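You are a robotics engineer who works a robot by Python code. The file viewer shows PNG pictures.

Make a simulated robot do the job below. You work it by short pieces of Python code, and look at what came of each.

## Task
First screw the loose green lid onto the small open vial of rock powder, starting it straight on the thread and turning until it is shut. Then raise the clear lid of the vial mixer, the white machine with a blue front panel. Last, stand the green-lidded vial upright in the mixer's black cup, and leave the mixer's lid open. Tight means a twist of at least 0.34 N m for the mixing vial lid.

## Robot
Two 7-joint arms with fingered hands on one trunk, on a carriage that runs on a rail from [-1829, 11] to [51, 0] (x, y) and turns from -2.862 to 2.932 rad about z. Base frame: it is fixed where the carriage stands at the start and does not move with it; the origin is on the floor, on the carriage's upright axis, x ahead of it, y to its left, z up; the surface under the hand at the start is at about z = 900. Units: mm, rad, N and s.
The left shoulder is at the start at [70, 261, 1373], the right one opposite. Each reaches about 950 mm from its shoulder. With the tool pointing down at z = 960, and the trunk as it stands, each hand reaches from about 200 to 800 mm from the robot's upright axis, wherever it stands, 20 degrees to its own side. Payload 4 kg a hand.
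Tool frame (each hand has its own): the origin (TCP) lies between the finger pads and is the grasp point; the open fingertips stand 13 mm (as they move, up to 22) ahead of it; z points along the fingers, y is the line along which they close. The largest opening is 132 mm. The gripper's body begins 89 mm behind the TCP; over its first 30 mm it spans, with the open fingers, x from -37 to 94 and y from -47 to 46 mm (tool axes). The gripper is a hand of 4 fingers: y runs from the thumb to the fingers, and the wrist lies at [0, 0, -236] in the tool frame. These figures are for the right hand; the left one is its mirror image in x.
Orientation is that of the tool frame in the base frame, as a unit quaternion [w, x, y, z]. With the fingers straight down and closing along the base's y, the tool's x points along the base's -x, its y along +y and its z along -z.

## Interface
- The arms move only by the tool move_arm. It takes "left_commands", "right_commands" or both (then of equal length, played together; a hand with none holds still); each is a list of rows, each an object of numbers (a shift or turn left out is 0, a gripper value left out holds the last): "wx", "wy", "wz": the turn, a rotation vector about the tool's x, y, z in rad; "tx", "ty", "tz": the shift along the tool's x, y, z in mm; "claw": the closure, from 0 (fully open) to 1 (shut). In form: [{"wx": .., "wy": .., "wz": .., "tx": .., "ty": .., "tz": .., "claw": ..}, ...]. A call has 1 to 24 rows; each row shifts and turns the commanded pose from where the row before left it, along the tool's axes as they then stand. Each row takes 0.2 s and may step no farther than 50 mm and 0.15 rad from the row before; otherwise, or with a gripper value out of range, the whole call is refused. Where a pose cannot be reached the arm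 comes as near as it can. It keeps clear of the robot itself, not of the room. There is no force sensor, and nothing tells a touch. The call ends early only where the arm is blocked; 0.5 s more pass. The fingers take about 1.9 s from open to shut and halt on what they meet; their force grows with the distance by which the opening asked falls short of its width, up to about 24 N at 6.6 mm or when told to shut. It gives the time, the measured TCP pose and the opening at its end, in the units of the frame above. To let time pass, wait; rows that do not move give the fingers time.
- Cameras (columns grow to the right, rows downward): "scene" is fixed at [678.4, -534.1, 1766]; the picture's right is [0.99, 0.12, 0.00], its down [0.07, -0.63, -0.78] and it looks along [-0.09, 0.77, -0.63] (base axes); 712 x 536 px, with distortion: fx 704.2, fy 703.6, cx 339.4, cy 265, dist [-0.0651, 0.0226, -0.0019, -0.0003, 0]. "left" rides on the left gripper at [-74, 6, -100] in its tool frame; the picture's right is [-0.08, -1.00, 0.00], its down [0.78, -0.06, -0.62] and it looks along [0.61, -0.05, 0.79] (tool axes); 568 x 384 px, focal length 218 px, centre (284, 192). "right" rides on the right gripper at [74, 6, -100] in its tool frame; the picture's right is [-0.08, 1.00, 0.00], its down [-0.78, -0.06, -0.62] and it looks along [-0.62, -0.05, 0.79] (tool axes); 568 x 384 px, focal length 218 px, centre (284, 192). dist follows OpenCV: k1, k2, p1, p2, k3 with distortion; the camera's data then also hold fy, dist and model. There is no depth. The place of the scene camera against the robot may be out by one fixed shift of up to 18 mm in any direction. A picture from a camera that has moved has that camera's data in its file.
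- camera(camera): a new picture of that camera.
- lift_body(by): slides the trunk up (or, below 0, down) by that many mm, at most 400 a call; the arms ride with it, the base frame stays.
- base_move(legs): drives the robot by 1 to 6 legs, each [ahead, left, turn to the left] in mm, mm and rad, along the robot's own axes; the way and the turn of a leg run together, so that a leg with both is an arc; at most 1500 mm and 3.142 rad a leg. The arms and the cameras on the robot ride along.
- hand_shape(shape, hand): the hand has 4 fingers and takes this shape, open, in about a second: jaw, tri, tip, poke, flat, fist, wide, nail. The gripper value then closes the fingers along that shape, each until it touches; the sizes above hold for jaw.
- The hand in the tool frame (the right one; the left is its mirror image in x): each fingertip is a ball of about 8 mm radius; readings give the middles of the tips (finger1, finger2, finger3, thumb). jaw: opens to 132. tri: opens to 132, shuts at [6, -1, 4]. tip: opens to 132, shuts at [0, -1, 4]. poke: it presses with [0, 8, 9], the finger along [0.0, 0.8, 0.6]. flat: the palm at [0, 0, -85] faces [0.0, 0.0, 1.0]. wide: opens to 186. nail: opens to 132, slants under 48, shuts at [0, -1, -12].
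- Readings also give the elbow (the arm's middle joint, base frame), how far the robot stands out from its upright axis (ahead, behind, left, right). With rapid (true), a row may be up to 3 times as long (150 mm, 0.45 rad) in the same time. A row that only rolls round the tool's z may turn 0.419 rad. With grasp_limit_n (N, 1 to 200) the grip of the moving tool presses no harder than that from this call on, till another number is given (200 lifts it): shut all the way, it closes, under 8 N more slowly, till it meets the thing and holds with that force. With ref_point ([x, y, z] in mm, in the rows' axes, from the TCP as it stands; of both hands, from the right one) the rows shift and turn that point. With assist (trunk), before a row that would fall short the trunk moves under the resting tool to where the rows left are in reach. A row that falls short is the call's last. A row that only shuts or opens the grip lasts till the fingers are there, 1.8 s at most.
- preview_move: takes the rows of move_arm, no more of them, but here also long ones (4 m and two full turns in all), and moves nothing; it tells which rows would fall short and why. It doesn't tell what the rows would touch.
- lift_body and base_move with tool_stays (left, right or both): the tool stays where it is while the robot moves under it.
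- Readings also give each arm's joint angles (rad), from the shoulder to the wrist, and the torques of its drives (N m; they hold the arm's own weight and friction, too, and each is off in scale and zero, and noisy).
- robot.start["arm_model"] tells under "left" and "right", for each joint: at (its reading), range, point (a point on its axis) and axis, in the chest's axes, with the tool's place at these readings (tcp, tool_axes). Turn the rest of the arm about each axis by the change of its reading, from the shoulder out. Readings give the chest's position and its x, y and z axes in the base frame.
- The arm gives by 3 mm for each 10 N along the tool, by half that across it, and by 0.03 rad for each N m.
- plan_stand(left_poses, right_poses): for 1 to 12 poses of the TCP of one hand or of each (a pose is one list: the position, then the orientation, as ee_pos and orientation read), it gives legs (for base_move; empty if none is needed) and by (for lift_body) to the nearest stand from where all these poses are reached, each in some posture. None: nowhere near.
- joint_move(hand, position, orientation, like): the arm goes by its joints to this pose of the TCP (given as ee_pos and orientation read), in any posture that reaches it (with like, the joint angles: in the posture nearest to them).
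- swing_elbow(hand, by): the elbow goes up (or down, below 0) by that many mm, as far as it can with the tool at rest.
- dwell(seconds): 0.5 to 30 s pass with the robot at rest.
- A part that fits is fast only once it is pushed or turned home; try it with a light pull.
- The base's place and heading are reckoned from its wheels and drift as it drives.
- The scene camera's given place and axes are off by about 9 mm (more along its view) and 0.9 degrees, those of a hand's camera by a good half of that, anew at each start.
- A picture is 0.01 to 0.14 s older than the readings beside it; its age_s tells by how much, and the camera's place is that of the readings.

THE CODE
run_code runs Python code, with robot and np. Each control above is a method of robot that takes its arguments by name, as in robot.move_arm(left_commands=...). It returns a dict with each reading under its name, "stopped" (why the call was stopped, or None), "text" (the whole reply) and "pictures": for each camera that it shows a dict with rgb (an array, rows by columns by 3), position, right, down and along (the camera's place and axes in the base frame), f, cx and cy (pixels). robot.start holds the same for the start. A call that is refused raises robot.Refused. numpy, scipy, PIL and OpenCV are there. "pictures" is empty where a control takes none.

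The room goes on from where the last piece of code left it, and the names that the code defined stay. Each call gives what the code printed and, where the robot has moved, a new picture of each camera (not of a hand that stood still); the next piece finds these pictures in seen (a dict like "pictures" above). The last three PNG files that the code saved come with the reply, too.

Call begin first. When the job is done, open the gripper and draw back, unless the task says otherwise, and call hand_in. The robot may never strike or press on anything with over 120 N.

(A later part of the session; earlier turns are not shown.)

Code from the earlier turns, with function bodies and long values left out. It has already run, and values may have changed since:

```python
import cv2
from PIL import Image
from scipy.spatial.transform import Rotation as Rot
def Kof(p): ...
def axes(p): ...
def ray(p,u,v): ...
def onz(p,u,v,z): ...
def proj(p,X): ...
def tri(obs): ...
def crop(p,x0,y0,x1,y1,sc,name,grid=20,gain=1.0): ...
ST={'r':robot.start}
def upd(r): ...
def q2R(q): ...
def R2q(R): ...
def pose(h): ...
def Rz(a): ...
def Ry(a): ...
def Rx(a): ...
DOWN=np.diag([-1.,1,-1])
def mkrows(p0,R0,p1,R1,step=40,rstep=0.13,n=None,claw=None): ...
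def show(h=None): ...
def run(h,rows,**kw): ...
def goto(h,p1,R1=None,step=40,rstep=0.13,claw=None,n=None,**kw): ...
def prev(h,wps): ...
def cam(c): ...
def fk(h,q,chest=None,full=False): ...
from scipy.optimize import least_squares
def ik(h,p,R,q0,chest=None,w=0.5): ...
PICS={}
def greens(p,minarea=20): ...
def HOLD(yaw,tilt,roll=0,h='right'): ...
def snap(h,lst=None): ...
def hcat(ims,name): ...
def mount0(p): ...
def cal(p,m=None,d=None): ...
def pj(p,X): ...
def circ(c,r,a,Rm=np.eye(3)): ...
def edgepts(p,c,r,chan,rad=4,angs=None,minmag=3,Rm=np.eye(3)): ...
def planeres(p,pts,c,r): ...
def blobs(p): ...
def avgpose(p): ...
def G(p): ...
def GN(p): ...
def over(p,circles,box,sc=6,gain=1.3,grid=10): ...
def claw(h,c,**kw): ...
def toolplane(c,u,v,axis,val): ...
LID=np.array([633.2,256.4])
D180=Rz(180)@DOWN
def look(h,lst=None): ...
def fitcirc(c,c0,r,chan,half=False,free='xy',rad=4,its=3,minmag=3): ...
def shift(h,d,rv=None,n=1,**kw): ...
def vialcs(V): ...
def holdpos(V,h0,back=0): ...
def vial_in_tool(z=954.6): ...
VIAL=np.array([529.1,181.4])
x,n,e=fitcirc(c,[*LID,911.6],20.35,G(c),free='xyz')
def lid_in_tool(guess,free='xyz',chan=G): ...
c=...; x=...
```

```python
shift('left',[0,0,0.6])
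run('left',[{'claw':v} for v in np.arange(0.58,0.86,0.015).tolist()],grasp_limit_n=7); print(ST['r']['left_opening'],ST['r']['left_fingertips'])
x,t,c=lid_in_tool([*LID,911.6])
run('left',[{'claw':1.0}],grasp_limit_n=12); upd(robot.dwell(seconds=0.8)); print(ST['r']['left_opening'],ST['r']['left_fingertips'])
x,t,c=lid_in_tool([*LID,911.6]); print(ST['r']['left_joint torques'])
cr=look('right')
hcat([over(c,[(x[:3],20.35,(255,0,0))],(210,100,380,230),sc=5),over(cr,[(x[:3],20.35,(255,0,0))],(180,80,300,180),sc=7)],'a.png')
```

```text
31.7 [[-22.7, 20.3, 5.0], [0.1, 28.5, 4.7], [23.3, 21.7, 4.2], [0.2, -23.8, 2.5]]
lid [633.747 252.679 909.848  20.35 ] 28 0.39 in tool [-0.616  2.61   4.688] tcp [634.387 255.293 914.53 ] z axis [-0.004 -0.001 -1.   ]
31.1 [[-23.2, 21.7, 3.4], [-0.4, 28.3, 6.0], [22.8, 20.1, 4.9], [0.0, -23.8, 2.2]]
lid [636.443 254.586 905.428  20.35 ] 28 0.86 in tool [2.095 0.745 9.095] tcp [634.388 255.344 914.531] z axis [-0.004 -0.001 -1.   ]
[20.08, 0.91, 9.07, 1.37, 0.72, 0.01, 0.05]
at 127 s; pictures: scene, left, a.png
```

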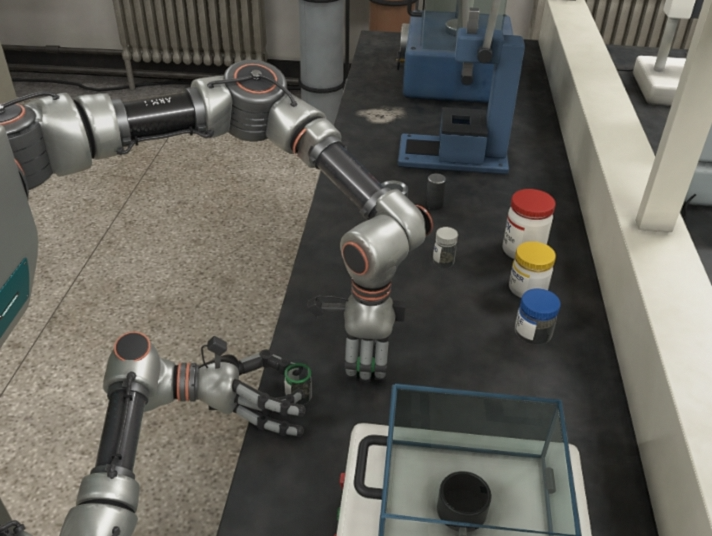

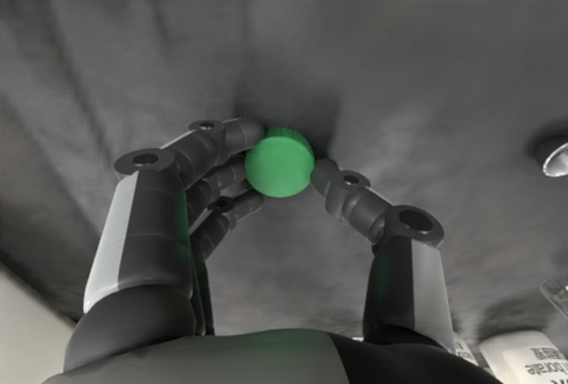

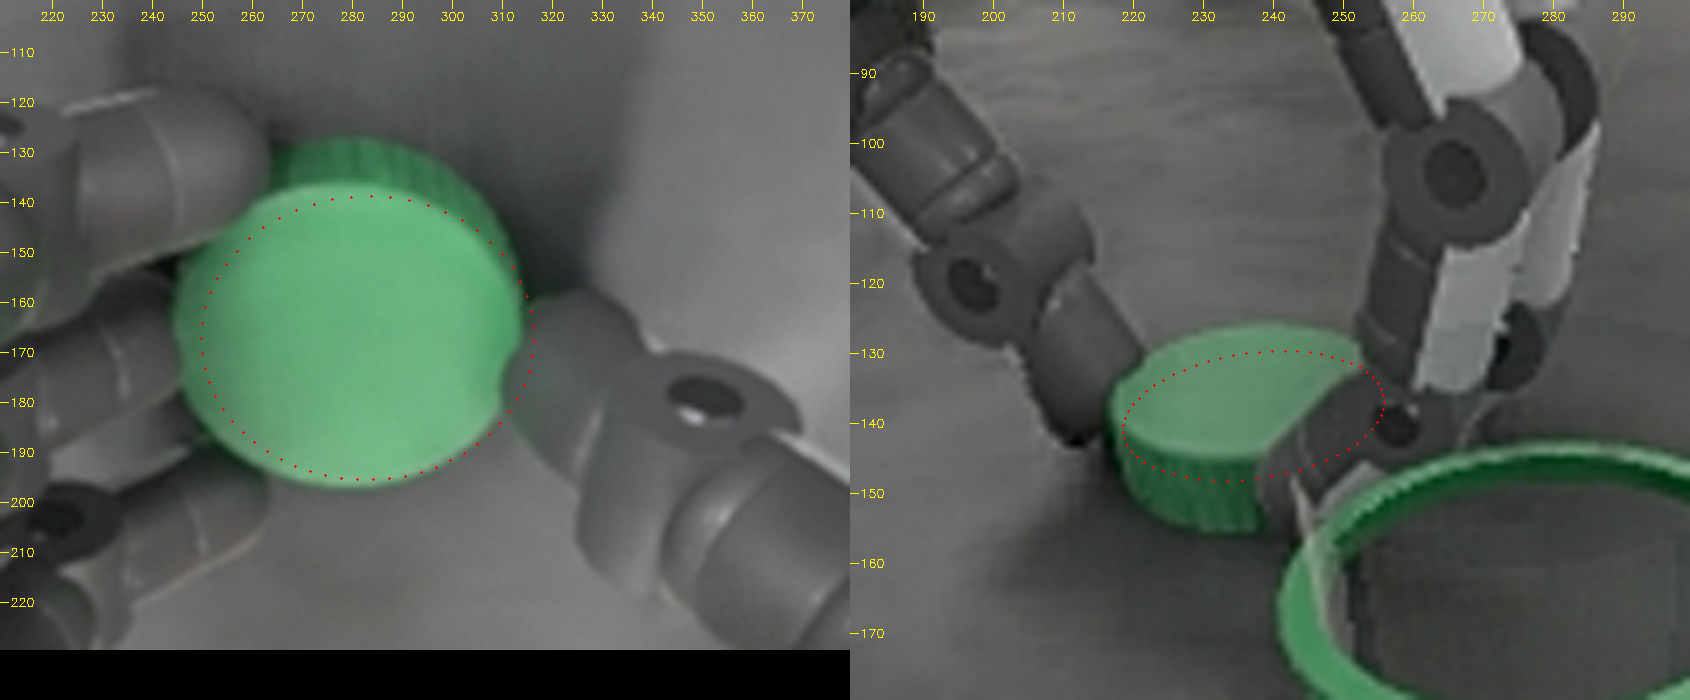

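```python
def rayplane(p,pts,c,n):
    x=np.c_[(pts[:,0]-p['cx'])/p['f'],(pts[:,1]-p['cy'])/p['f'],np.ones(len(pts))]@axes(p).T
    o=p['position']; return o+x*(((c-o)@n)/(x@n))[:,None]
def res3(p,pts,c,r,n):
    X=rayplane(p,pts,c,n); d=X-c; L=np.linalg.norm(d,axis=1); u=d/L[:,None]
    J=pj(p,X+u)-pj(p,X); T=pj(p,X+np.cross(n,u))-pj(p,X); T/=np.linalg.norm(T,axis=1)[:,None]
    return (L-r)*np.abs(J[:,0]*T[:,1]-J[:,1]*T[:,0])
def Rn(a,b): return Rot.from_rotvec([a,b,0]).as_matrix()
def fit5(cams,c0,r,chan=G,ab=(0,0),its=3,minmag=10,angs=None,rad0=3.5,prior=0.2):
    x=np.r_[c0,ab].astype(float)
    for it in range(its):
        E=[edgepts(p,x[:3],r,chan(p),rad=rad0 if it==0 else 1.8,minmag=minmag,Rm=Rn(*x[3:]),angs=np.linspace(0,2*np.pi,96,endpoint=False) if angs is None else angs[i]) for i,p in enumerate(cams)]
        f=lambda x:np.r_[np.concatenate([res3(p,e,x[:3],r,Rn(*x[3:])[:,2]) for p,e in zip(cams,E) if len(e)]),x[3:]/prior*.2]
        s=least_squares(f,x,loss='cauchy',f_scale=.25,x_scale=[1,1,1,.05,.05]); x=s.x
    return x,[len(e) for e in E],float(np.median(np.abs(s.fun)))
def lidtool(guess=(0,2.7,3.7),pr=True):
    c=look('left'); x,n,e=fit5([c],c['tcp']+c['R']@np.array(guess),20.35)
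    t=c['R'].T@(x[:3]-c['tcp']); nn=Rn(*x[3:])[:,2]
    if pr: print('lid',x[:3],'in tool',t,'tilt in tool deg',np.degrees(c['R'].T@nn)[:2],'tilt base',np.degrees(nn[:2]),n,round(e,2))
    return x,t,c
x,t,c=lidtool()
shift('left',[0,0,6],n=3); x,t,c=lidtool(t); print(ST['r']['left_fingertips'])
run('left',[{'claw':1.0}],grasp_limit_n=18); upd(robot.dwell(seconds=0.8)); x,t,c=lidtool(t); print(ST['r']['left_fingertips'])
run('left',[{'claw':1.0}],grasp_limit_n=200); upd(robot.dwell(seconds=1.5)); x,t,c=lidtool(t); print(ST['r']['left_fingertips'])
cr=look('right')
hcat([over(c,[(x[:3],20.35,(255,0,0))],(210,100,380,230),sc=5),over(cr,[(x[:3],20.35,(255,0,0))],(180,80,300,180),sc=7)],'a.png')
```

```text
lid [633.133 251.741 910.541] in tool [-1.232  3.602  3.999] tilt in tool deg [-1.853  0.747] tilt base [-1.609 -0.69 ] [87] 0.11
lid [633.514 252.005 915.674] in tool [-1.037  3.61   4.405] tilt in tool deg [-1.901  0.933] tilt base [-1.645 -1.   ] [88] 0.12
[[-23.2, 21.7, 3.4], [-0.4, 28.3, 6.0], [22.8, 20.1, 4.9], [0.0, -23.8, 2.2]]
lid [633.715 251.366 915.381] in tool [-0.876  4.218  4.692] tilt in tool deg [-1.841  0.987] tilt base [-1.58  -1.062] [85] 0.1
[[-23.2, 21.7, 3.4], [0.3, 30.5, 5.7], [22.8, 18.3, 4.2], [0.0, -22.5, 3.6]]
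lid [633.499 251.109 915.772] in tool [-1.094  4.512  4.302] tilt in tool deg [-2.741  1.21 ] tilt base [-2.479 -1.286] [74] 0.1
[[-22.9, 21.1, 5.3], [0.3, 30.5, 5.7], [23.3, 14.9, 3.2], [0.0, -22.5, 3.6]]
at 131 s; pictures: scene, left, a.png
```

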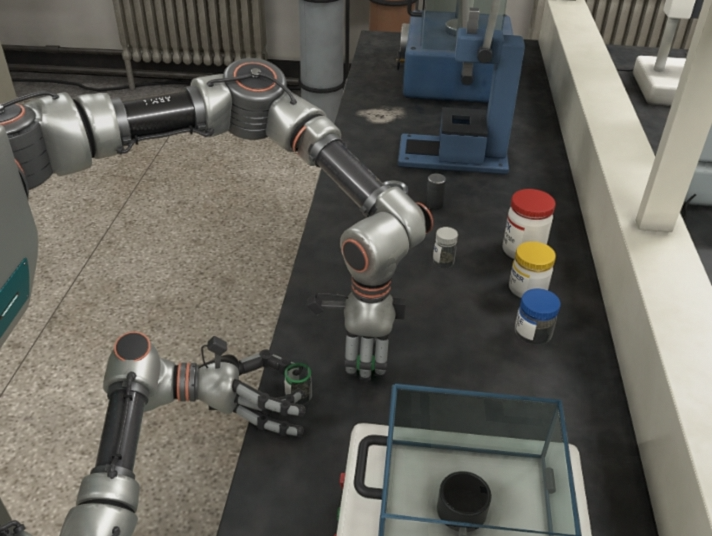

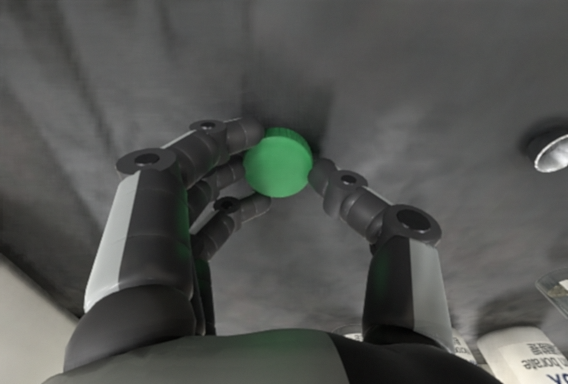

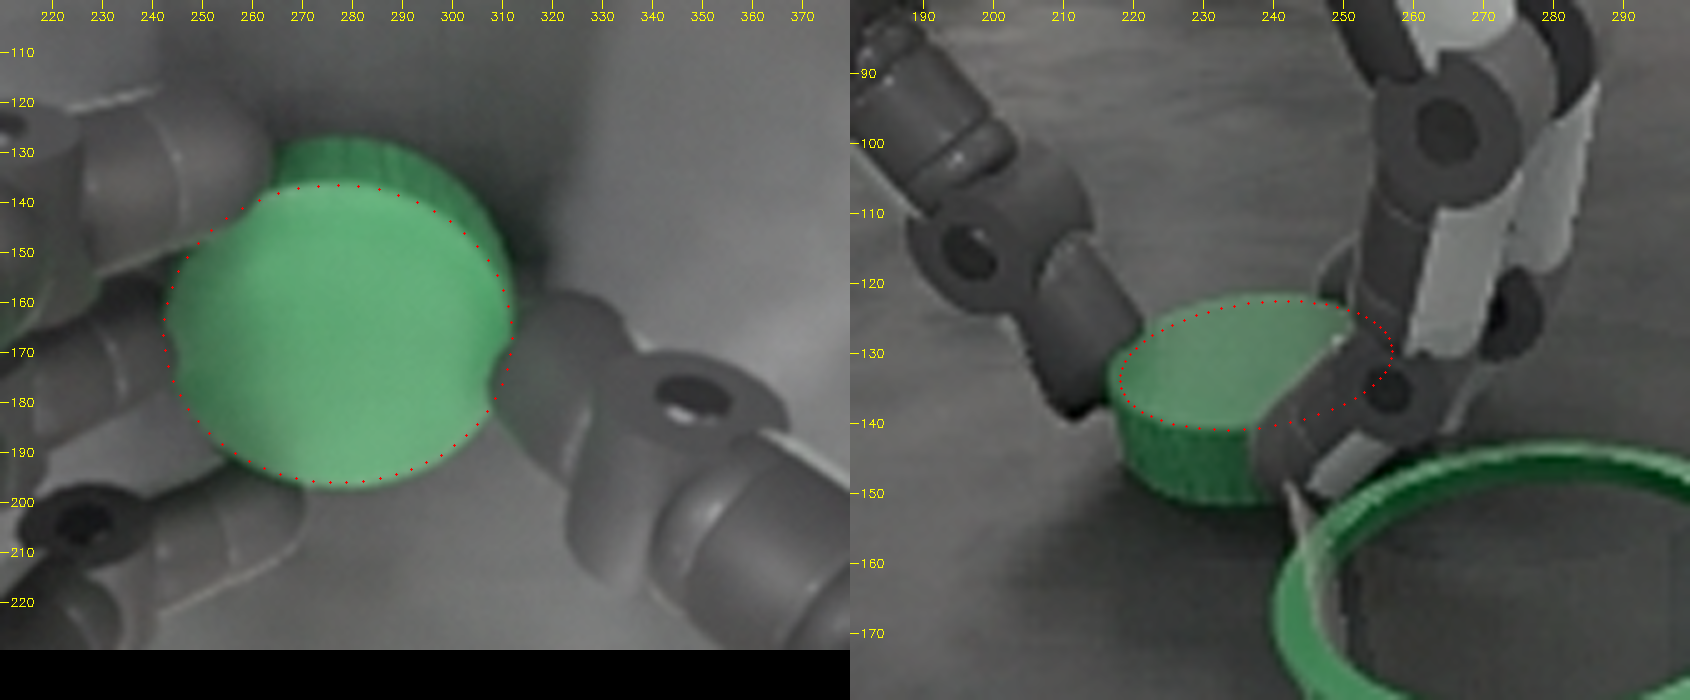

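```python
run('left',[{'claw':1.0}],grasp_limit_n=14)
goto('left',[633,255,1005],D180,step=20)
x,t,c=lidtool(t)
R1=Rz(120)@DOWN
goto('left',np.r_[VIAL,1000]-R1@t,R1,step=15,rstep=0.1)
x,t,c=lidtool(t); cr=look('right')
xb,n,e=fit5([c,cr],x[:3],20.35); print(xb[:3],np.degrees(Rn(*xb[3:])[:2,2]),n,e)
xv,tv,cr=vial_in_tool()
hcat([over(c,[(xb[:3],20.35,(255,0,0))]+vialcs(VIAL),(210,90,380,230),sc=5),over(cr,[(xb[:3],20.35,(255,0,0)),(xb[:3]-[0,0,12],20.35,(255,255,0))]+vialcs(VIAL),(200,30,370,260),sc=5)],'a.png')
show()
```

```text
goto left err [ 0.1 -0.6 -0.2] rot err deg [0. 0. 0.]
lid [632.104 251.09  999.996] in tool [-0.958  3.852  4.752] tilt in tool deg [-3.657  0.909] tilt base [-3.672 -0.916] [71] 0.15
goto left err [-1.415  1.104 -0.252] rot err deg [-0.271 -0.241  0.098]
lid [528.562 182.222 999.238] in tool [-0.612  3.599  5.24 ] tilt in tool deg [-3.761 -0.457] tilt base [-1.744  3.775] [91] 0.13
[528.512 182.254 999.313] [-1.693  3.676] [91, 0] 0.15879611208609246
ring [528.543 181.851 955.714  20.5  ] 47 0.49 in tool [ 0.364 -1.496  3.479] tcp [525.435 179.657 934.367]
left pos [ 531.5  183.6 1004.5] z [ 0.004 -0.005 -1.   ] y [-0.865 -0.501 -0.001] open 29.4 
   q [1.684, 0.731, -1.831, 1.84, -1.539, 1.365, 1.618] tau [18.23, -0.19, 9.76, 1.03, 0.89, 0.13, 0.09] elb [410.4, 490.0, 1304.0]
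right pos [525.5 179.7 934.3] z [ 0.975  0.205 -0.089] y [ 0.209 -0.977  0.035] open 36.2 
   q [0.607, -0.056, -1.553, 1.754, 2.297, 1.508, -0.248] tau [13.22, -10.32, 5.84, 7.12, -0.99, -0.28, 0.03] elb [329.0, -211.6, 979.1]
t 135.6 stopped None chest [45.0, -0.7, 1279.2] base [44.1, 1.9, 0.001]
at 136 s; pictures: scene, left, a.png
```

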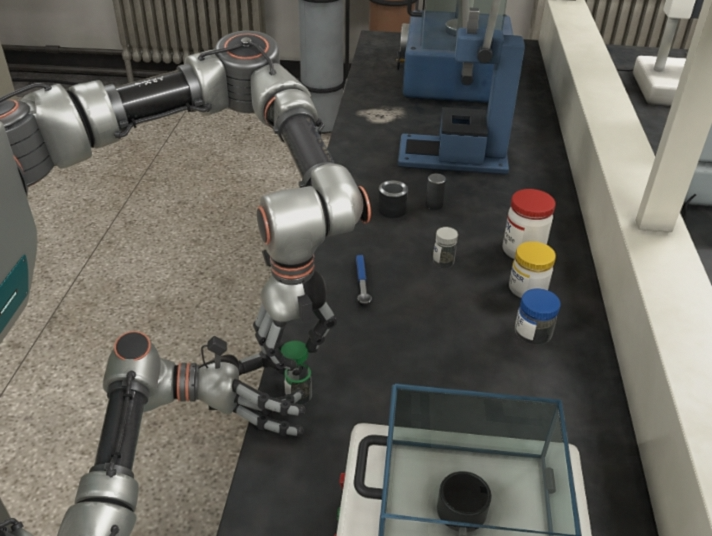

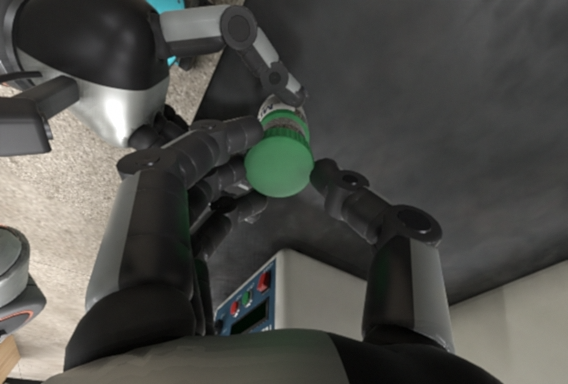

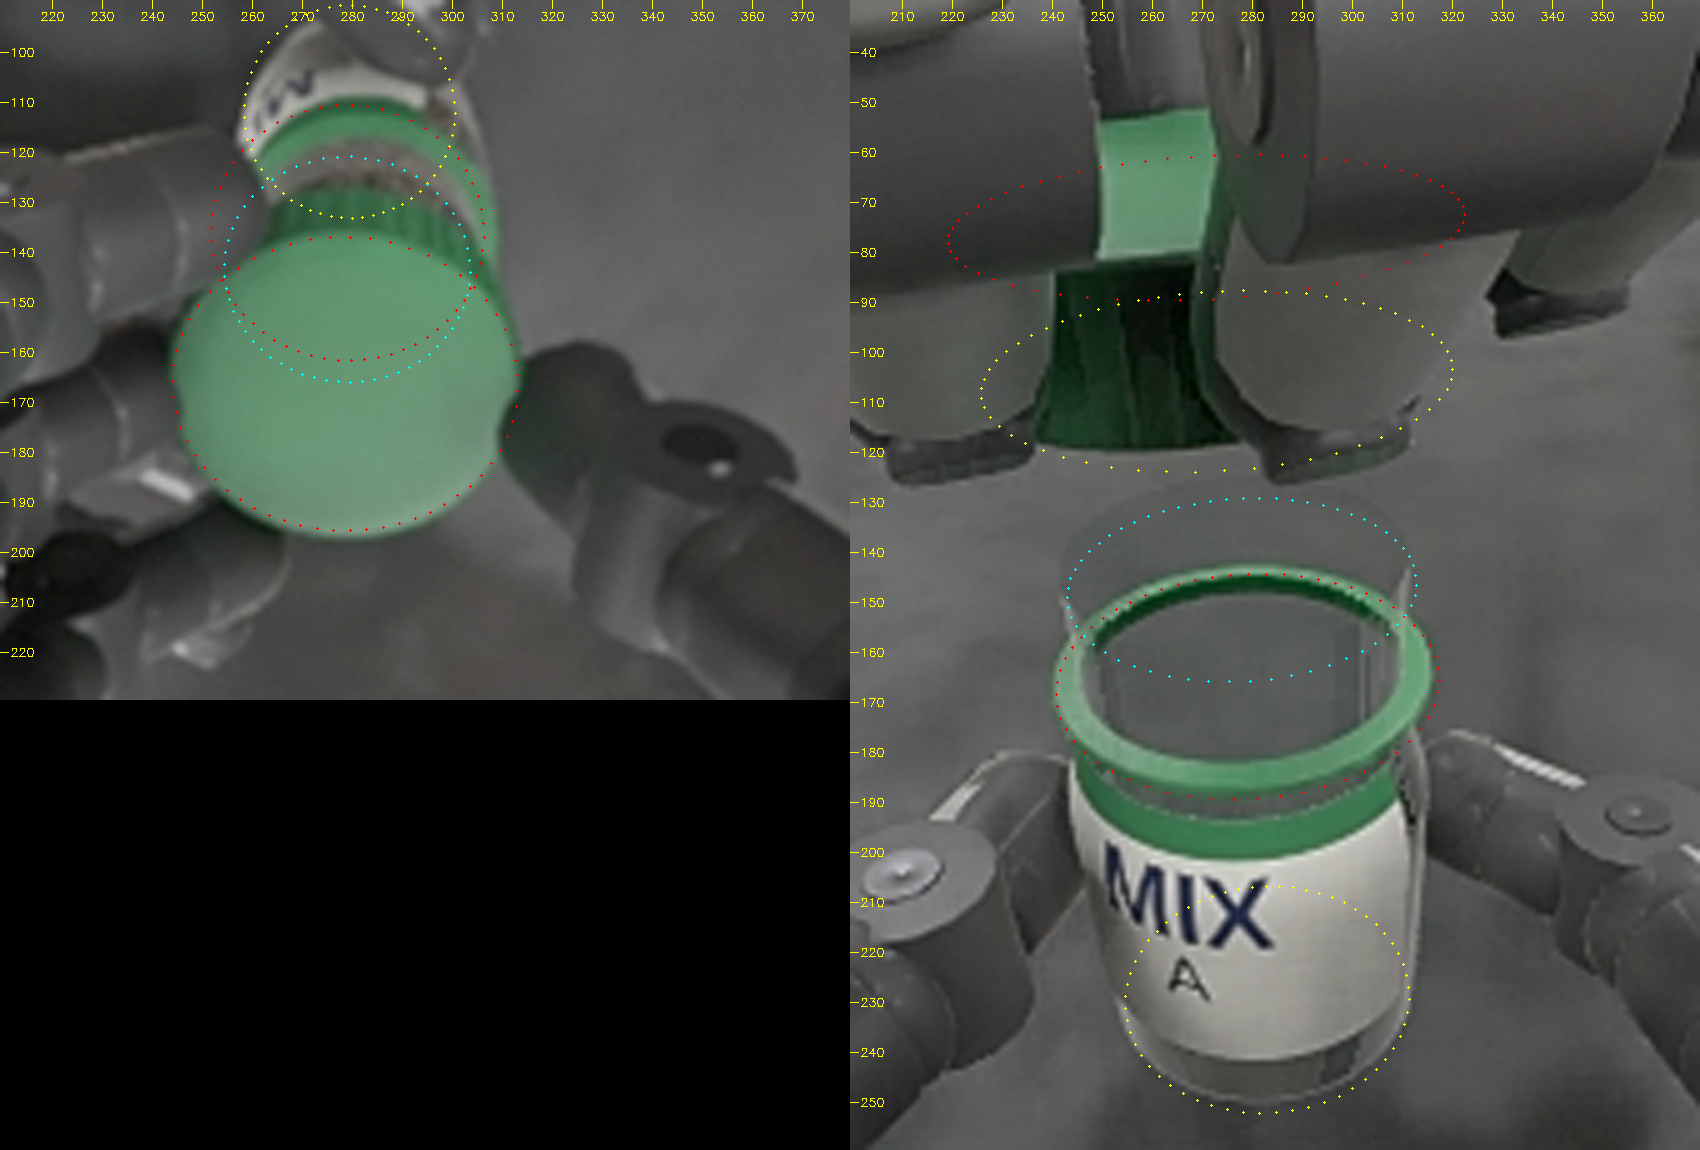

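```python
t=np.array([-1.2,3.7,3.5])
R1=Rz(188)@DOWN
goto('left',np.r_[VIAL,999]-R1@t,R1,rstep=0.1)
x,t1,c=lidtool(t); cr=look('right')
xb,n,e=fit5([c,cr],c['tcp']+c['R']@t,20.35,rad0=5); print(xb[:3],np.degrees(Rn(*xb[3:])[:2,2]),n,e,'tool',c['R'].T@(xb[:3]-c['tcp']))
hcat([over(c,[(xb[:3],20.35,(255,0,0))]+vialcs(VIAL),(210,90,380,230),sc=5),over(cr,[(xb[:3],20.35,(255,0,0)),(xb[:3]-[0,0,12],20.35,(255,255,0))]+vialcs(VIAL),(200,30,370,260),sc=5)],'a.png')
show('left')
```

```text
goto left err [ 1.727 -0.231 -1.8  ] rot err deg [ 0.008 -0.114  0.024]
lid [530.736 181.14  996.586] in tool [-1.331  3.941  4.065] tilt in tool deg [-2.924  0.655] tilt base [-2.819 -1.084] [77] 0.12
[529.418 180.746 999.019] [-0.836  0.433] [71, 40] 0.22796988587014 tool [-2.691  4.145  1.632]
left pos [ 531.5  185.  1000.7] z [ 0.002  0.    -1.   ] y [ 0.14 -0.99  0.  ] open 29.4 
   q [1.691, 0.731, -1.843, 1.84, -1.534, 1.365, 2.803] tau [18.93, 0.49, 9.96, 1.63, 0.9, 0.12, -0.01] elb [413.6, 487.4, 1304.9]
t 138.3 stopped None chest [45.4, 0.6, 1276.2] base [44.1, 1.9, 0.001]
at 138 s; pictures: scene, left, a.png
```

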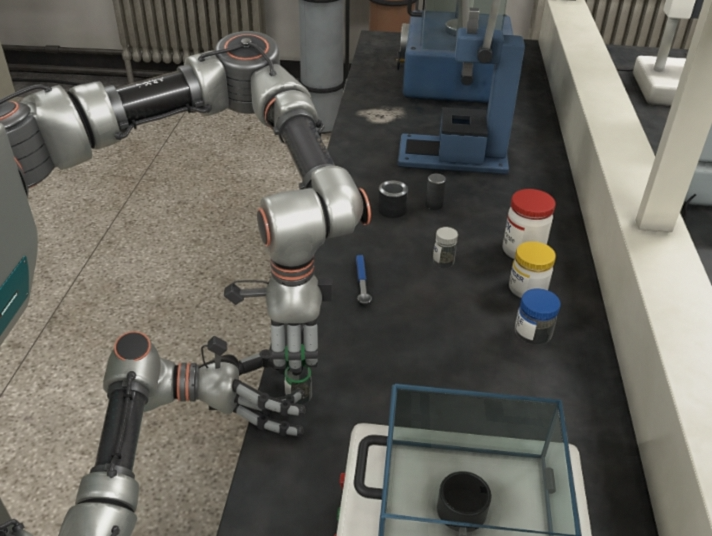

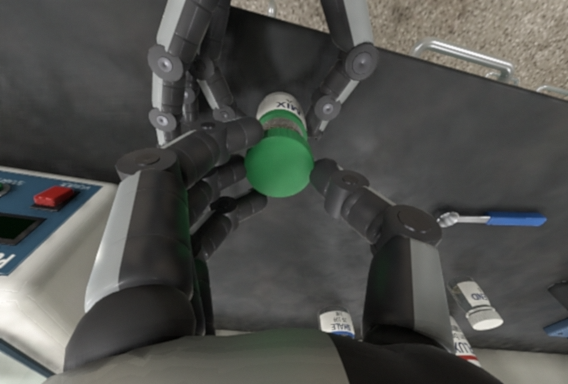

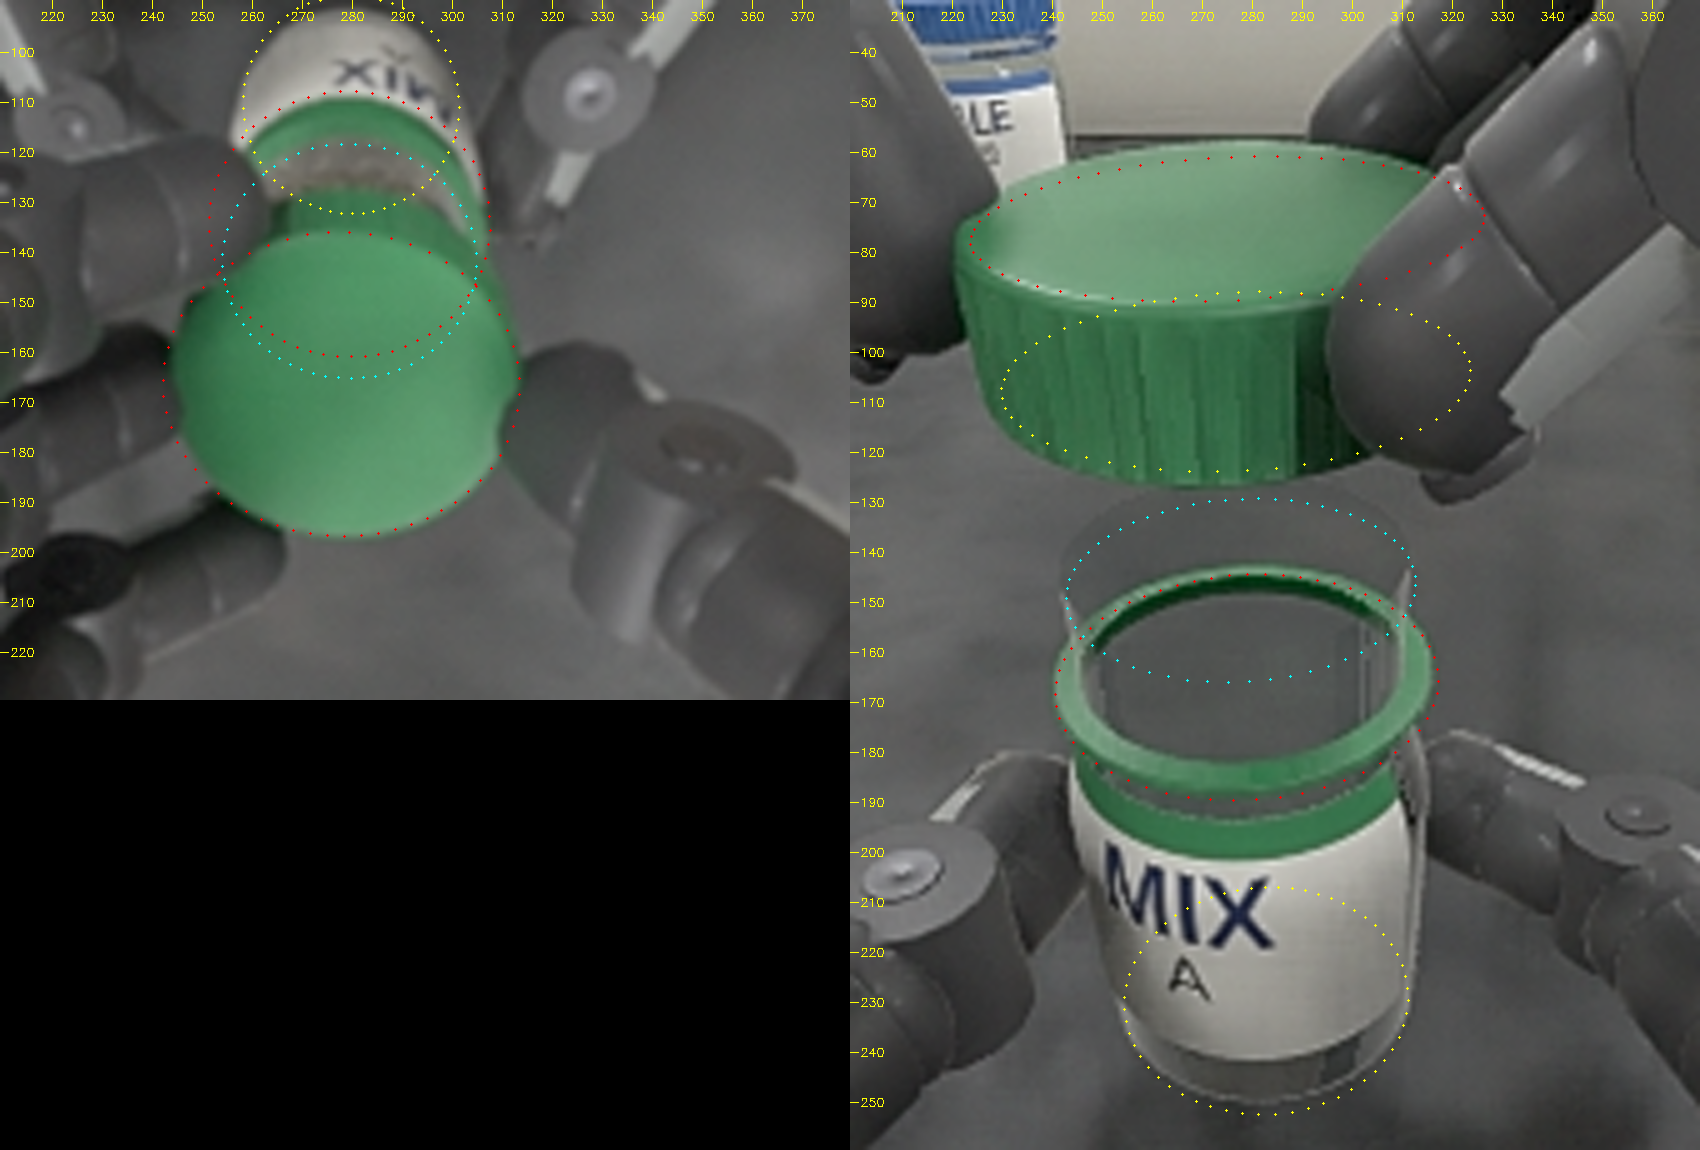

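```python
def arcs(az,lst,n=14): return np.concatenate([az+np.radians(np.linspace(a,b,n)) for a,b in lst])
def fitlidR(cr,x0,far=(-35,70),near=(100,195),bot=(110,205),r=20.35,H=12.2,cl=None,wl=0.5,rad0=5):
    x=np.array(x0,float)
    for it in range(4):
        az=np.arctan2(*(x[:2]-cr['position'][:2])[::-1]); Rm=Rn(*x[3:]); nn=Rm[:,2]; rad=rad0 if it==0 else 2.5
        e1=edgepts(cr,x[:3],r,GN(cr),rad=rad,angs=arcs(az,[far],20),Rm=Rm,minmag=5)
        e2=edgepts(cr,x[:3],r,G(cr),rad=rad,angs=arcs(az,[near],20),Rm=Rm,minmag=8)
        e3=edgepts(cr,x[:3]-H*nn,r,GN(cr),rad=rad,angs=arcs(az,[bot],20),Rm=Rm,minmag=4)
        def f(x):
            nn=Rn(*x[3:])[:,2]
            return np.r_[res3(cr,np.r_[e1,e2],x[:3],r,nn),res3(cr,e3,x[:3]-H*nn,r,nn) if len(e3) else []]
        s=least_squares(f,x,loss='soft_l1',f_scale=.3,x_scale=[1,1,1,.05,.05]); x=s.x
    print('lidR',x[:3],'normal deg',np.degrees(Rn(*x[3:])[:2,2]),len(e1),len(e2),len(e3),round(float(np.median(np.abs(s.fun))),2),'bottom',x[:3]-H*Rn(*x[3:])[:,2])
    return x,np.r_[e1,e2,e3]
def over3(p,circles,box,sc=6,pts=None,gain=1.3):
    x0,y0,x1,y1=box; im=crop(p,x0,y0,x1,y1,sc,'/tmp/t.bmp',gain=gain,grid=10)
    for c,r,col,Rm in circles:
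        for q in (proj(p,circ(c,r,np.linspace(0,2*np.pi,60),Rm))-[x0,y0]+.5)*sc:
            if np.all(np.abs(q)<5000): cv2.circle(im,(int(q[0]),int(q[1])),1,col,-1)
    if pts is not None:
        for q in (pts-[x0,y0]+.5)*sc: cv2.circle(im,(int(q[0]),int(q[1])),2,(255,0,255),-1)
    return im
def lidcs(x): 
    Rm=Rn(*x[3:]); return [(x[:3],20.35,(255,0,0),Rm),(x[:3]-12.2*Rm[:,2],20.35,(255,255,0),Rm)]
xl,pts=fitlidR(cr,np.r_[529.4,181.3,999,0,-0.05])
xr,n,e=fit5([cr],[*VIAL,955.3],20.5,chan=G,minmag=10); print('ring',xr[:3],np.degrees(Rn(*xr[3:])[:2,2]),n,e)
xr2,n,e=fit5([cr],[*VIAL,955.3],20.5,chan=G,minmag=10,prior=1e-4); print('ring level',xr2[:3],n,e)
print('tool',c['R'].T@(xl[:3]-c['tcp']),np.degrees(c['R'].T@Rn(*xl[3:])[:,2]))
Image.fromarray(over3(cr,lidcs(xl)+[(xr[:3],20.5,(255,0,0),Rn(*xr[3:])),(xr[:3]+[0,0,12],17.7,(0,255,255),Rn(*xr[3:]))],(200,40,360,210),sc=7,pts=pts)).save('a.png')
```

```text
lidR [ 525.228  179.98  1000.497] normal deg [-1.42  -0.595] 20 20 19 0.22 bottom [525.53  180.107 988.301]
ring [531.091 182.255 954.385] [-0.459 -0.033] [95] 0.09844797556417258
ring level [530.798 182.17  954.64 ] [94] 0.09820109763272206
tool [-6.947  4.315  0.152] [ -1.47    0.367 -57.276]
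at 138 s; pictures: a.png
```

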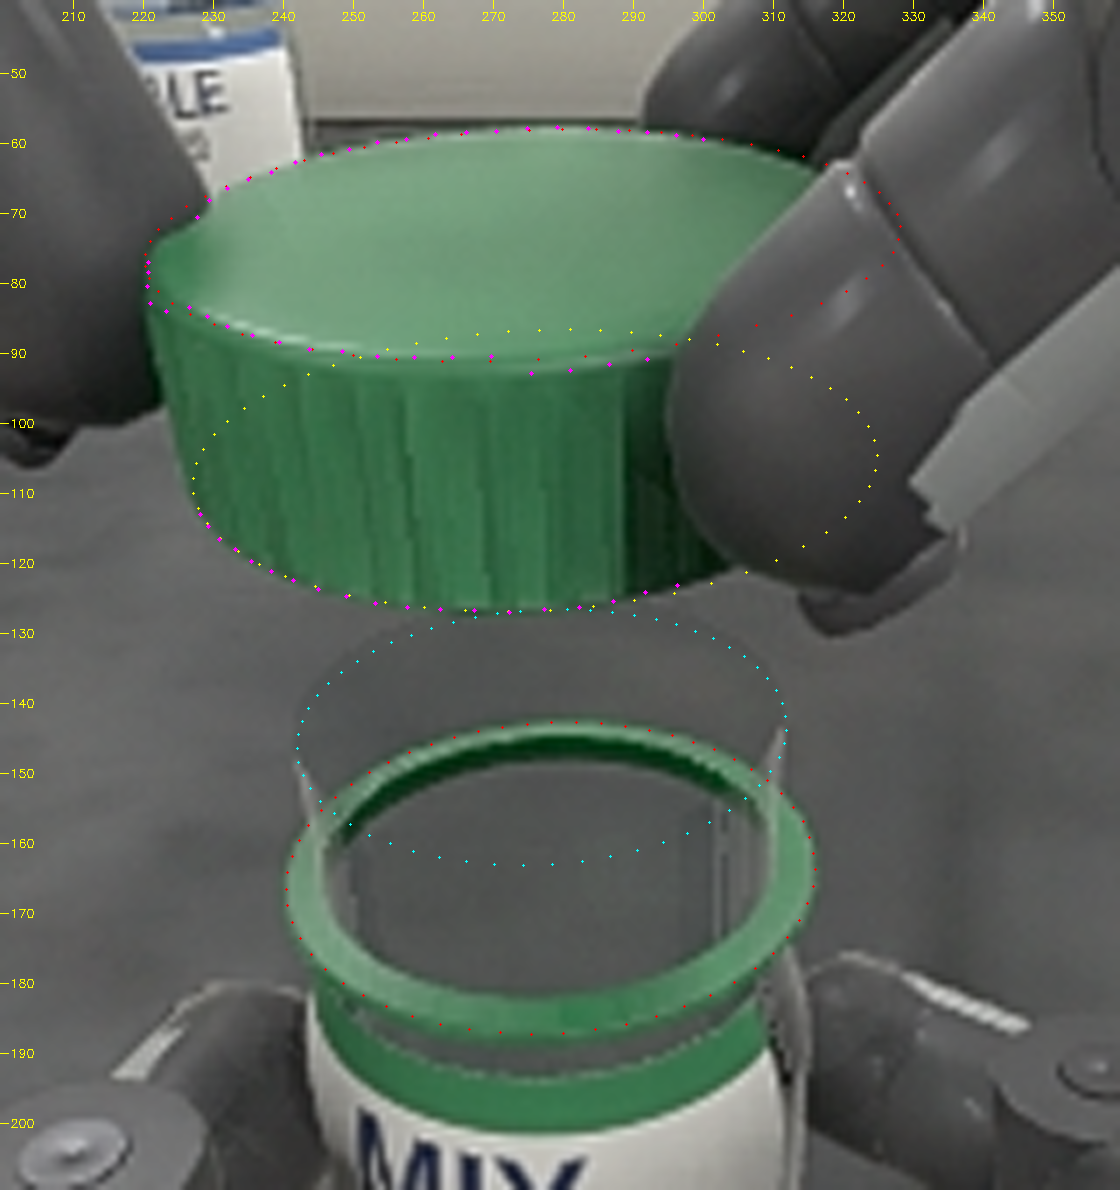

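```python
HV=[(c,cr)]
for yaw in (100,10,-80):
    R1=Rz(yaw)@DOWN
    goto('left',np.r_[VIAL,999]-R1@t,R1,rstep=0.14)
    HV.append((look('left'),look('right'))); print(ST['r']['left_joint angles'])
ims=[]
for cl_,cr_ in HV[1:]:
    X=cl_['tcp']+cl_['R']@np.array([-1.8,4,2.3])
    ims.append(over3(cr_,lidcs(np.r_[X,0,0]),(205,40,355,210),sc=4))
hcat(ims,'a.png')
hcat([over(cl_,vialcs(VIAL),(210,80,360,210),sc=4) for cl_,cr_ in HV[1:]],'b.png')
```

```text
goto left err [-1.452  0.739  1.   ] rot err deg [0.    0.    0.227]
[1.67, 0.724, -1.819, 1.833, -1.543, 1.375, 1.274]
goto left err [ 0.539  0.052 -1.3  ] rot err deg [ 0.353 -0.084 -0.244]
[1.681, 0.71, -1.831, 1.838, -1.541, 1.372, -0.284]
goto left err [-1.348 -0.239  1.2  ] rot err deg [-0.19   0.309 -0.022]
[1.642, 0.737, -1.787, 1.854, -1.562, 1.393, -1.855]
at 147 s; pictures: scene, left, a.png, b.png
```

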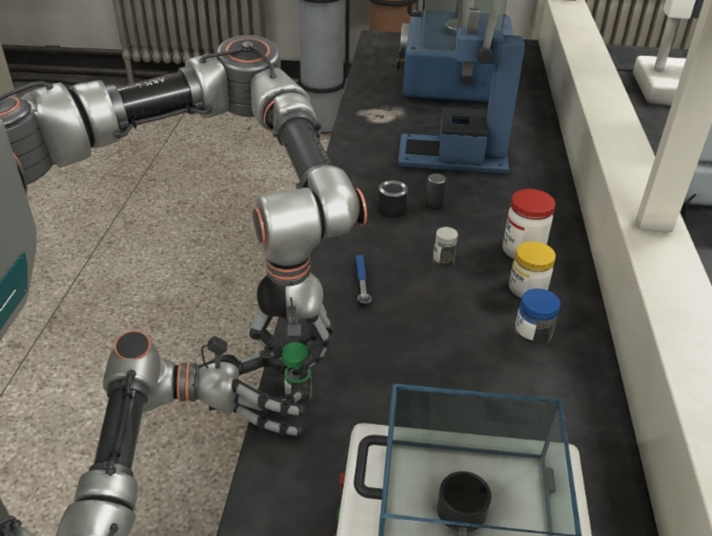

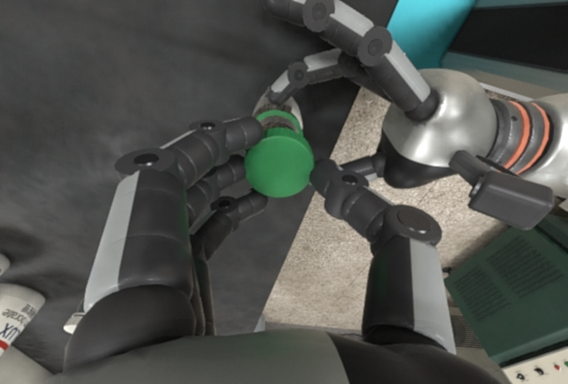

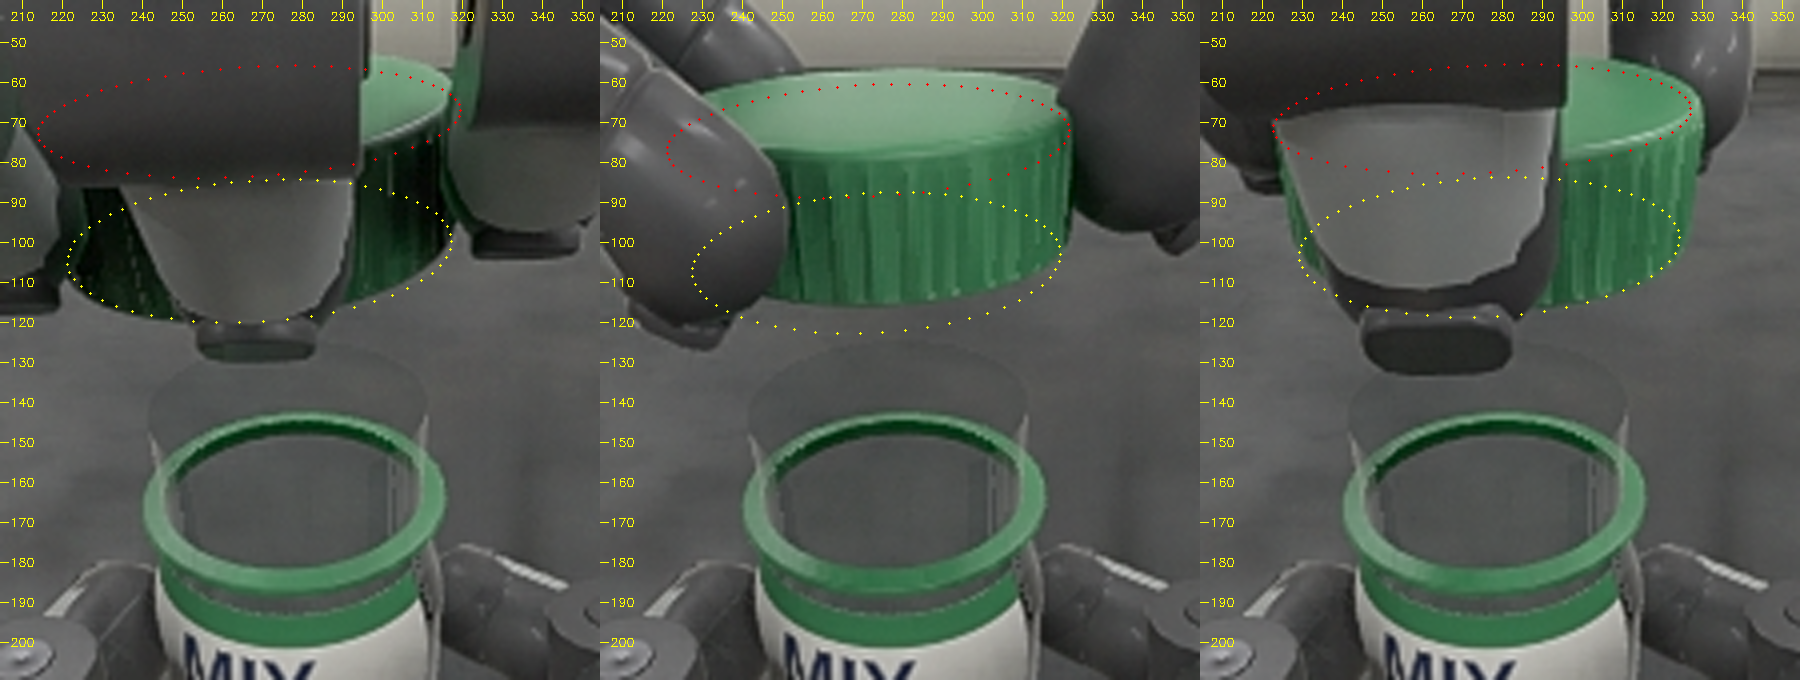

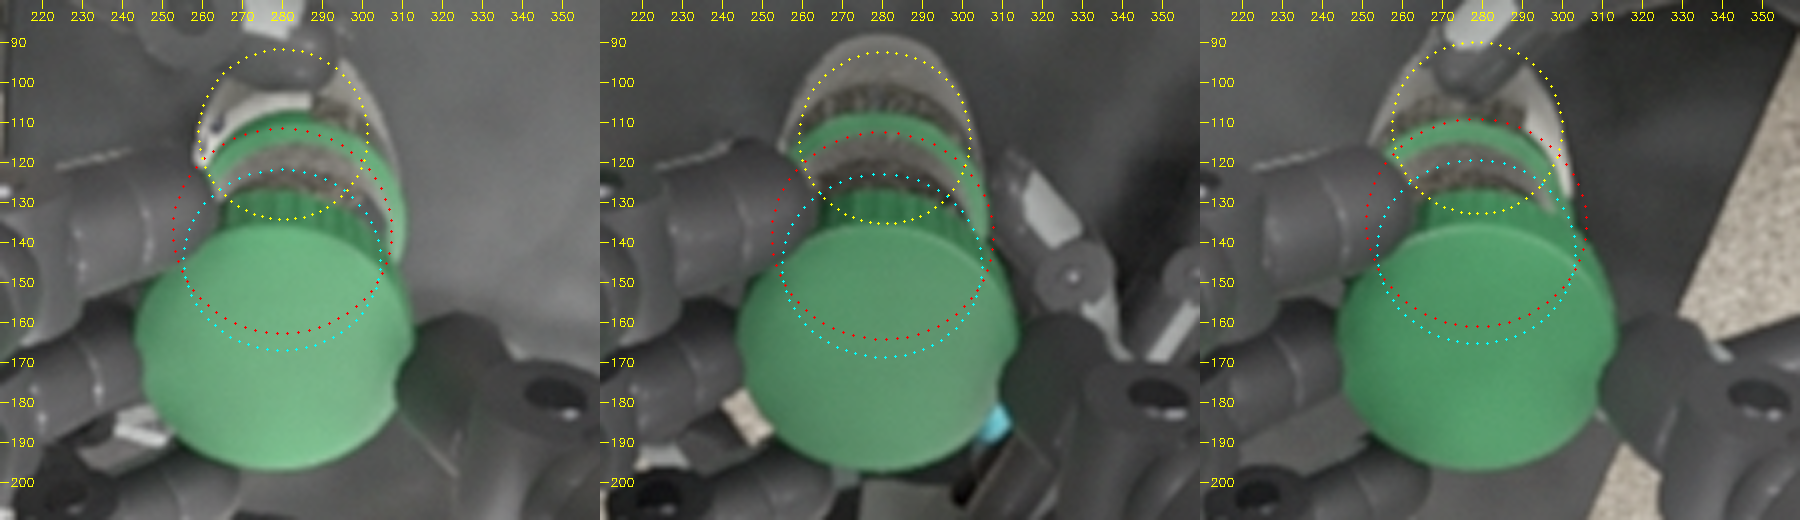

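```python
def lid_world(cl_,y):  # y: tool xyz, normal lean (tool x, tool y)
    n=np.array([y[3],y[4],-1.]); n/=np.linalg.norm(n); return cl_['tcp']+cl_['R']@y[:3], cl_['R']@n
def Rfromn(n):
    ax=np.cross([0,0,1],n); return Rot.from_rotvec(ax).as_matrix()
ARC={0:dict(far=[(-35,45)],near=[(105,195)],bot=[(105,205)]),1:dict(far=[(-75,-35)],near=[(210,245)],bot=[(120,150),(200,235)]),2:dict(far=[(-50,45)],near=[(165,250)],bot=[(165,255)]),3:dict(far=[(-80,-30)],near=[(210,260)],bot=[(205,255)])}
y=np.array([-2.3,4.2,1.6,-0.06,0.01,20.9,12.2]); DD=np.zeros((4,3))
for it in range(4):
    E=[]
    for i,(cl_,cr_) in enumerate(HV):
        X,nn=lid_world(cl_,y); X=X+DD[i]; Rm=Rfromn(nn); az=np.arctan2(*(X[:2]-cr_['position'][:2])[::-1]); rad=4.5 if it<2 else 2.5
        e1=edgepts(cr_,X,y[5],GN(cr_),rad=rad,angs=arcs(az,ARC[i]['far']),Rm=Rm,minmag=5)
        e2=edgepts(cr_,X,y[5],G(cr_),rad=rad,angs=arcs(az,ARC[i]['near']),Rm=Rm,minmag=6)
        e3=edgepts(cr_,X-y[6]*nn,y[5],GN(cr_),rad=rad,angs=arcs(az,ARC[i]['bot']),Rm=Rm,minmag=3)
        E.append((np.r_[e1,e2],e3))
    def f(z):
        y=z[:7];DD=z[7:].reshape(4,3);r=[]
        for i,(cl_,cr_) in enumerate(HV):
            X,nn=lid_world(cl_,y); X=X+DD[i]
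            r+= [res3(cr_,E[i][0],X,y[5],nn)/.7,res3(cr_,E[i][1],X-y[6]*nn,y[5],nn)/.7]
        return np.r_[np.concatenate(r),DD.ravel()/.5]
    s=least_squares(f,np.r_[y,DD.ravel()],loss='soft_l1',x_scale='jac'); y=s.x[:7];DD=s.x[7:].reshape(4,3)
    print(y[:3],np.degrees(y[3:5]),y[5:],np.median(np.abs(s.fun)))
print(DD)
ims=[]
for i,(cl_,cr_) in enumerate(HV):
    X,nn=lid_world(cl_,y); X=X+DD[i]; Rm=Rfromn(nn)
    ims.append(over3(cr_,[(X,y[5],(255,0,0),Rm),(X-y[6]*nn,y[5],(255,255,0),Rm)],(210,45,340,140),sc=3.5,pts=np.r_[E[i][0],E[i][1]]))
hcat(ims,'a.png')
# vial ring from the left camera, near arcs
EE=[]
v=np.array([531.2,182,954.6])
for it in range(3):
    EE=[]
    for cl_,cr_ in HV:
        az=np.arctan2(*(v[:2]-cl_['position'][:2])[::-1])
        EE.append(edgepts(cl_,v,17.7,-GN(cl_),rad=2.5,angs=arcs(az,[(140,225)],20),minmag=3))
    s=least_squares(lambda z:np.concatenate([planeres(HV[i][0],EE[i],z[:3],17.7) for i in range(4)]),v,loss='soft_l1',f_scale=.4); v=s.x; print(v,[len(e) for e in EE],np.median(np.abs(s.fun)))
```

```text
[-3.19   3.81   1.018] [-2.054  0.397] [20.712 12.681] 0.35325135688760695
[-2.897  3.741  1.005] [-2.182  0.246] [20.686 12.747] 0.3513872245705237
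[-2.912  3.685  0.994] [-2.156  0.23 ] [20.693 12.75 ] 0.29580598459783475
[-2.933  3.69   0.994] [-2.108  0.209] [20.711 12.743] 0.28022327302073474
[[-0.182  0.337 -0.13 ]
 [-0.303 -0.248 -0.394]
 [ 0.61   0.107  0.655]
 [-0.096  0.479  0.038]]
[531.754 182.912 955.504] [20, 20, 20, 20] 0.19591712203851674
[531.784 182.909 955.491] [20, 20, 20, 20] 0.17783842649539533
[531.771 182.905 955.499] [20, 20, 20, 20] 0.18908170401004537
at 147 s; pictures: a.png
```

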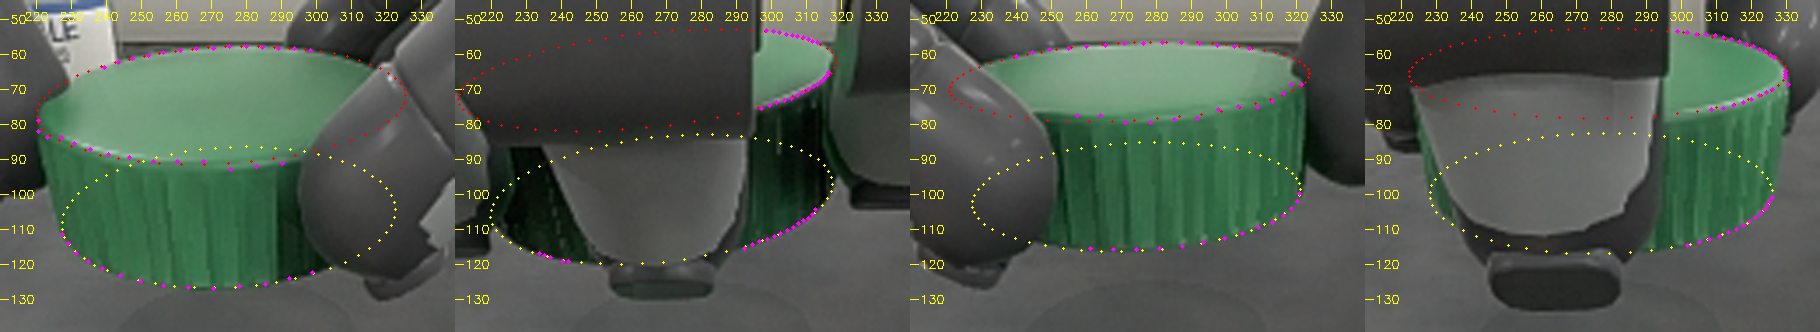

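```python
VIAL=np.array([531.5,182.6])
nl=np.array([np.radians(-2.6),np.radians(0.3),-1]); nl/=np.linalg.norm(nl)
RT=Rot.from_rotvec(np.cross(nl,[0,0,-1])).as_matrix(); print(RT@nl)
LB=np.array([-2.35,3.8,13.4]); YL=np.r_[-2.9,3.8,1.0,nl[0],nl[1],20.7,12.7]
def TW(yaw): return Rz(yaw)@DOWN@RT
def lidgo(yaw,z,**kw):
    R1=TW(yaw); return goto('left',np.r_[VIAL,z]-R1@LB,R1,**kw)
for yaw in (10,100,190): lidgo(yaw,985,rstep=0.14)
lidgo(190,973,step=5)
def check(arc=0,name='a.png'):
    cl_=look('left'); cr_=look('right'); X,nn=lid_world(cl_,YL)
    print('predicted top',X,'normal',np.degrees(nn[:2]),'bottom',X-12.4*nn,'tau',ST['r']['left_joint torques'])
    a=ARC[arc]
    try: xl,pts=fitlidR(cr_,np.r_[X,-nn[1],nn[0]],far=a['far'][0],near=a['near'][0],bot=a['bot'][-1],r=20.7,H=12.7)
    except Exception as ex: print(ex); xl=np.r_[X,0,0]; pts=None
    hcat([over(cl_,vialcs(VIAL),(210,90,360,230),sc=5),over3(cr_,[(xl[:3],20.7,(255,0,0),Rn(*xl[3:])),(xl[:3]-12.7*Rn(*xl[3:])[:,2],20.7,(255,255,0),Rn(*xl[3:])),([*VIAL,954.6],20.5,(255,0,0),np.eye(3)),([*VIAL,967],17.7,(0,255,255),np.eye(3))],(200,60,360,260),sc=5,pts=pts)],name)
    return cl_,cr_,xl
cl_,cr_,xl=check(); show('left')
```

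```text
[-0.  0. -1.]
goto left err [ 1.438 -0.376  0.94 ] rot err deg [-0.057 -0.195  0.324]
goto left err [-1.024  0.338 -0.66 ] rot err deg [-0.069  0.207 -0.34 ]
goto left err [ 0.262  1.276 -1.16 ] rot err deg [-0.045 -0.044 -0.015]
goto left err [ 0.662 -1.424  1.74 ] rot err deg [-0.045 -0.044 -0.015]
predicted top [533.461 181.293 986.586] normal [-0.019 -0.002] bottom [533.465 181.293 974.186] tau [18.92, 0.45, 9.9, 1.76, 0.82, 0.01, 0.09]
lidR [531.75  180.743 985.661] normal deg [-0.156  0.082] 20 19 19 0.2 bottom [531.785 180.725 972.961]
left pos [534.4 185.5 988. ] z [-0.043 -0.014 -0.999] y [ 0.174 -0.985  0.006] open 29.1 
   q [1.62, 0.728, -1.801, 1.785, -1.532, 1.382, 2.789] tau [18.92, 0.45, 9.9, 1.76, 0.82, 0.01, 0.09] elb [412.5, 485.9, 1284.7]
t 156.4 stopped None chest [45.6, 1.2, 1278.7] base [44.1, 1.9, 0.001]
at 156 s; pictures: scene, left, a.png
```

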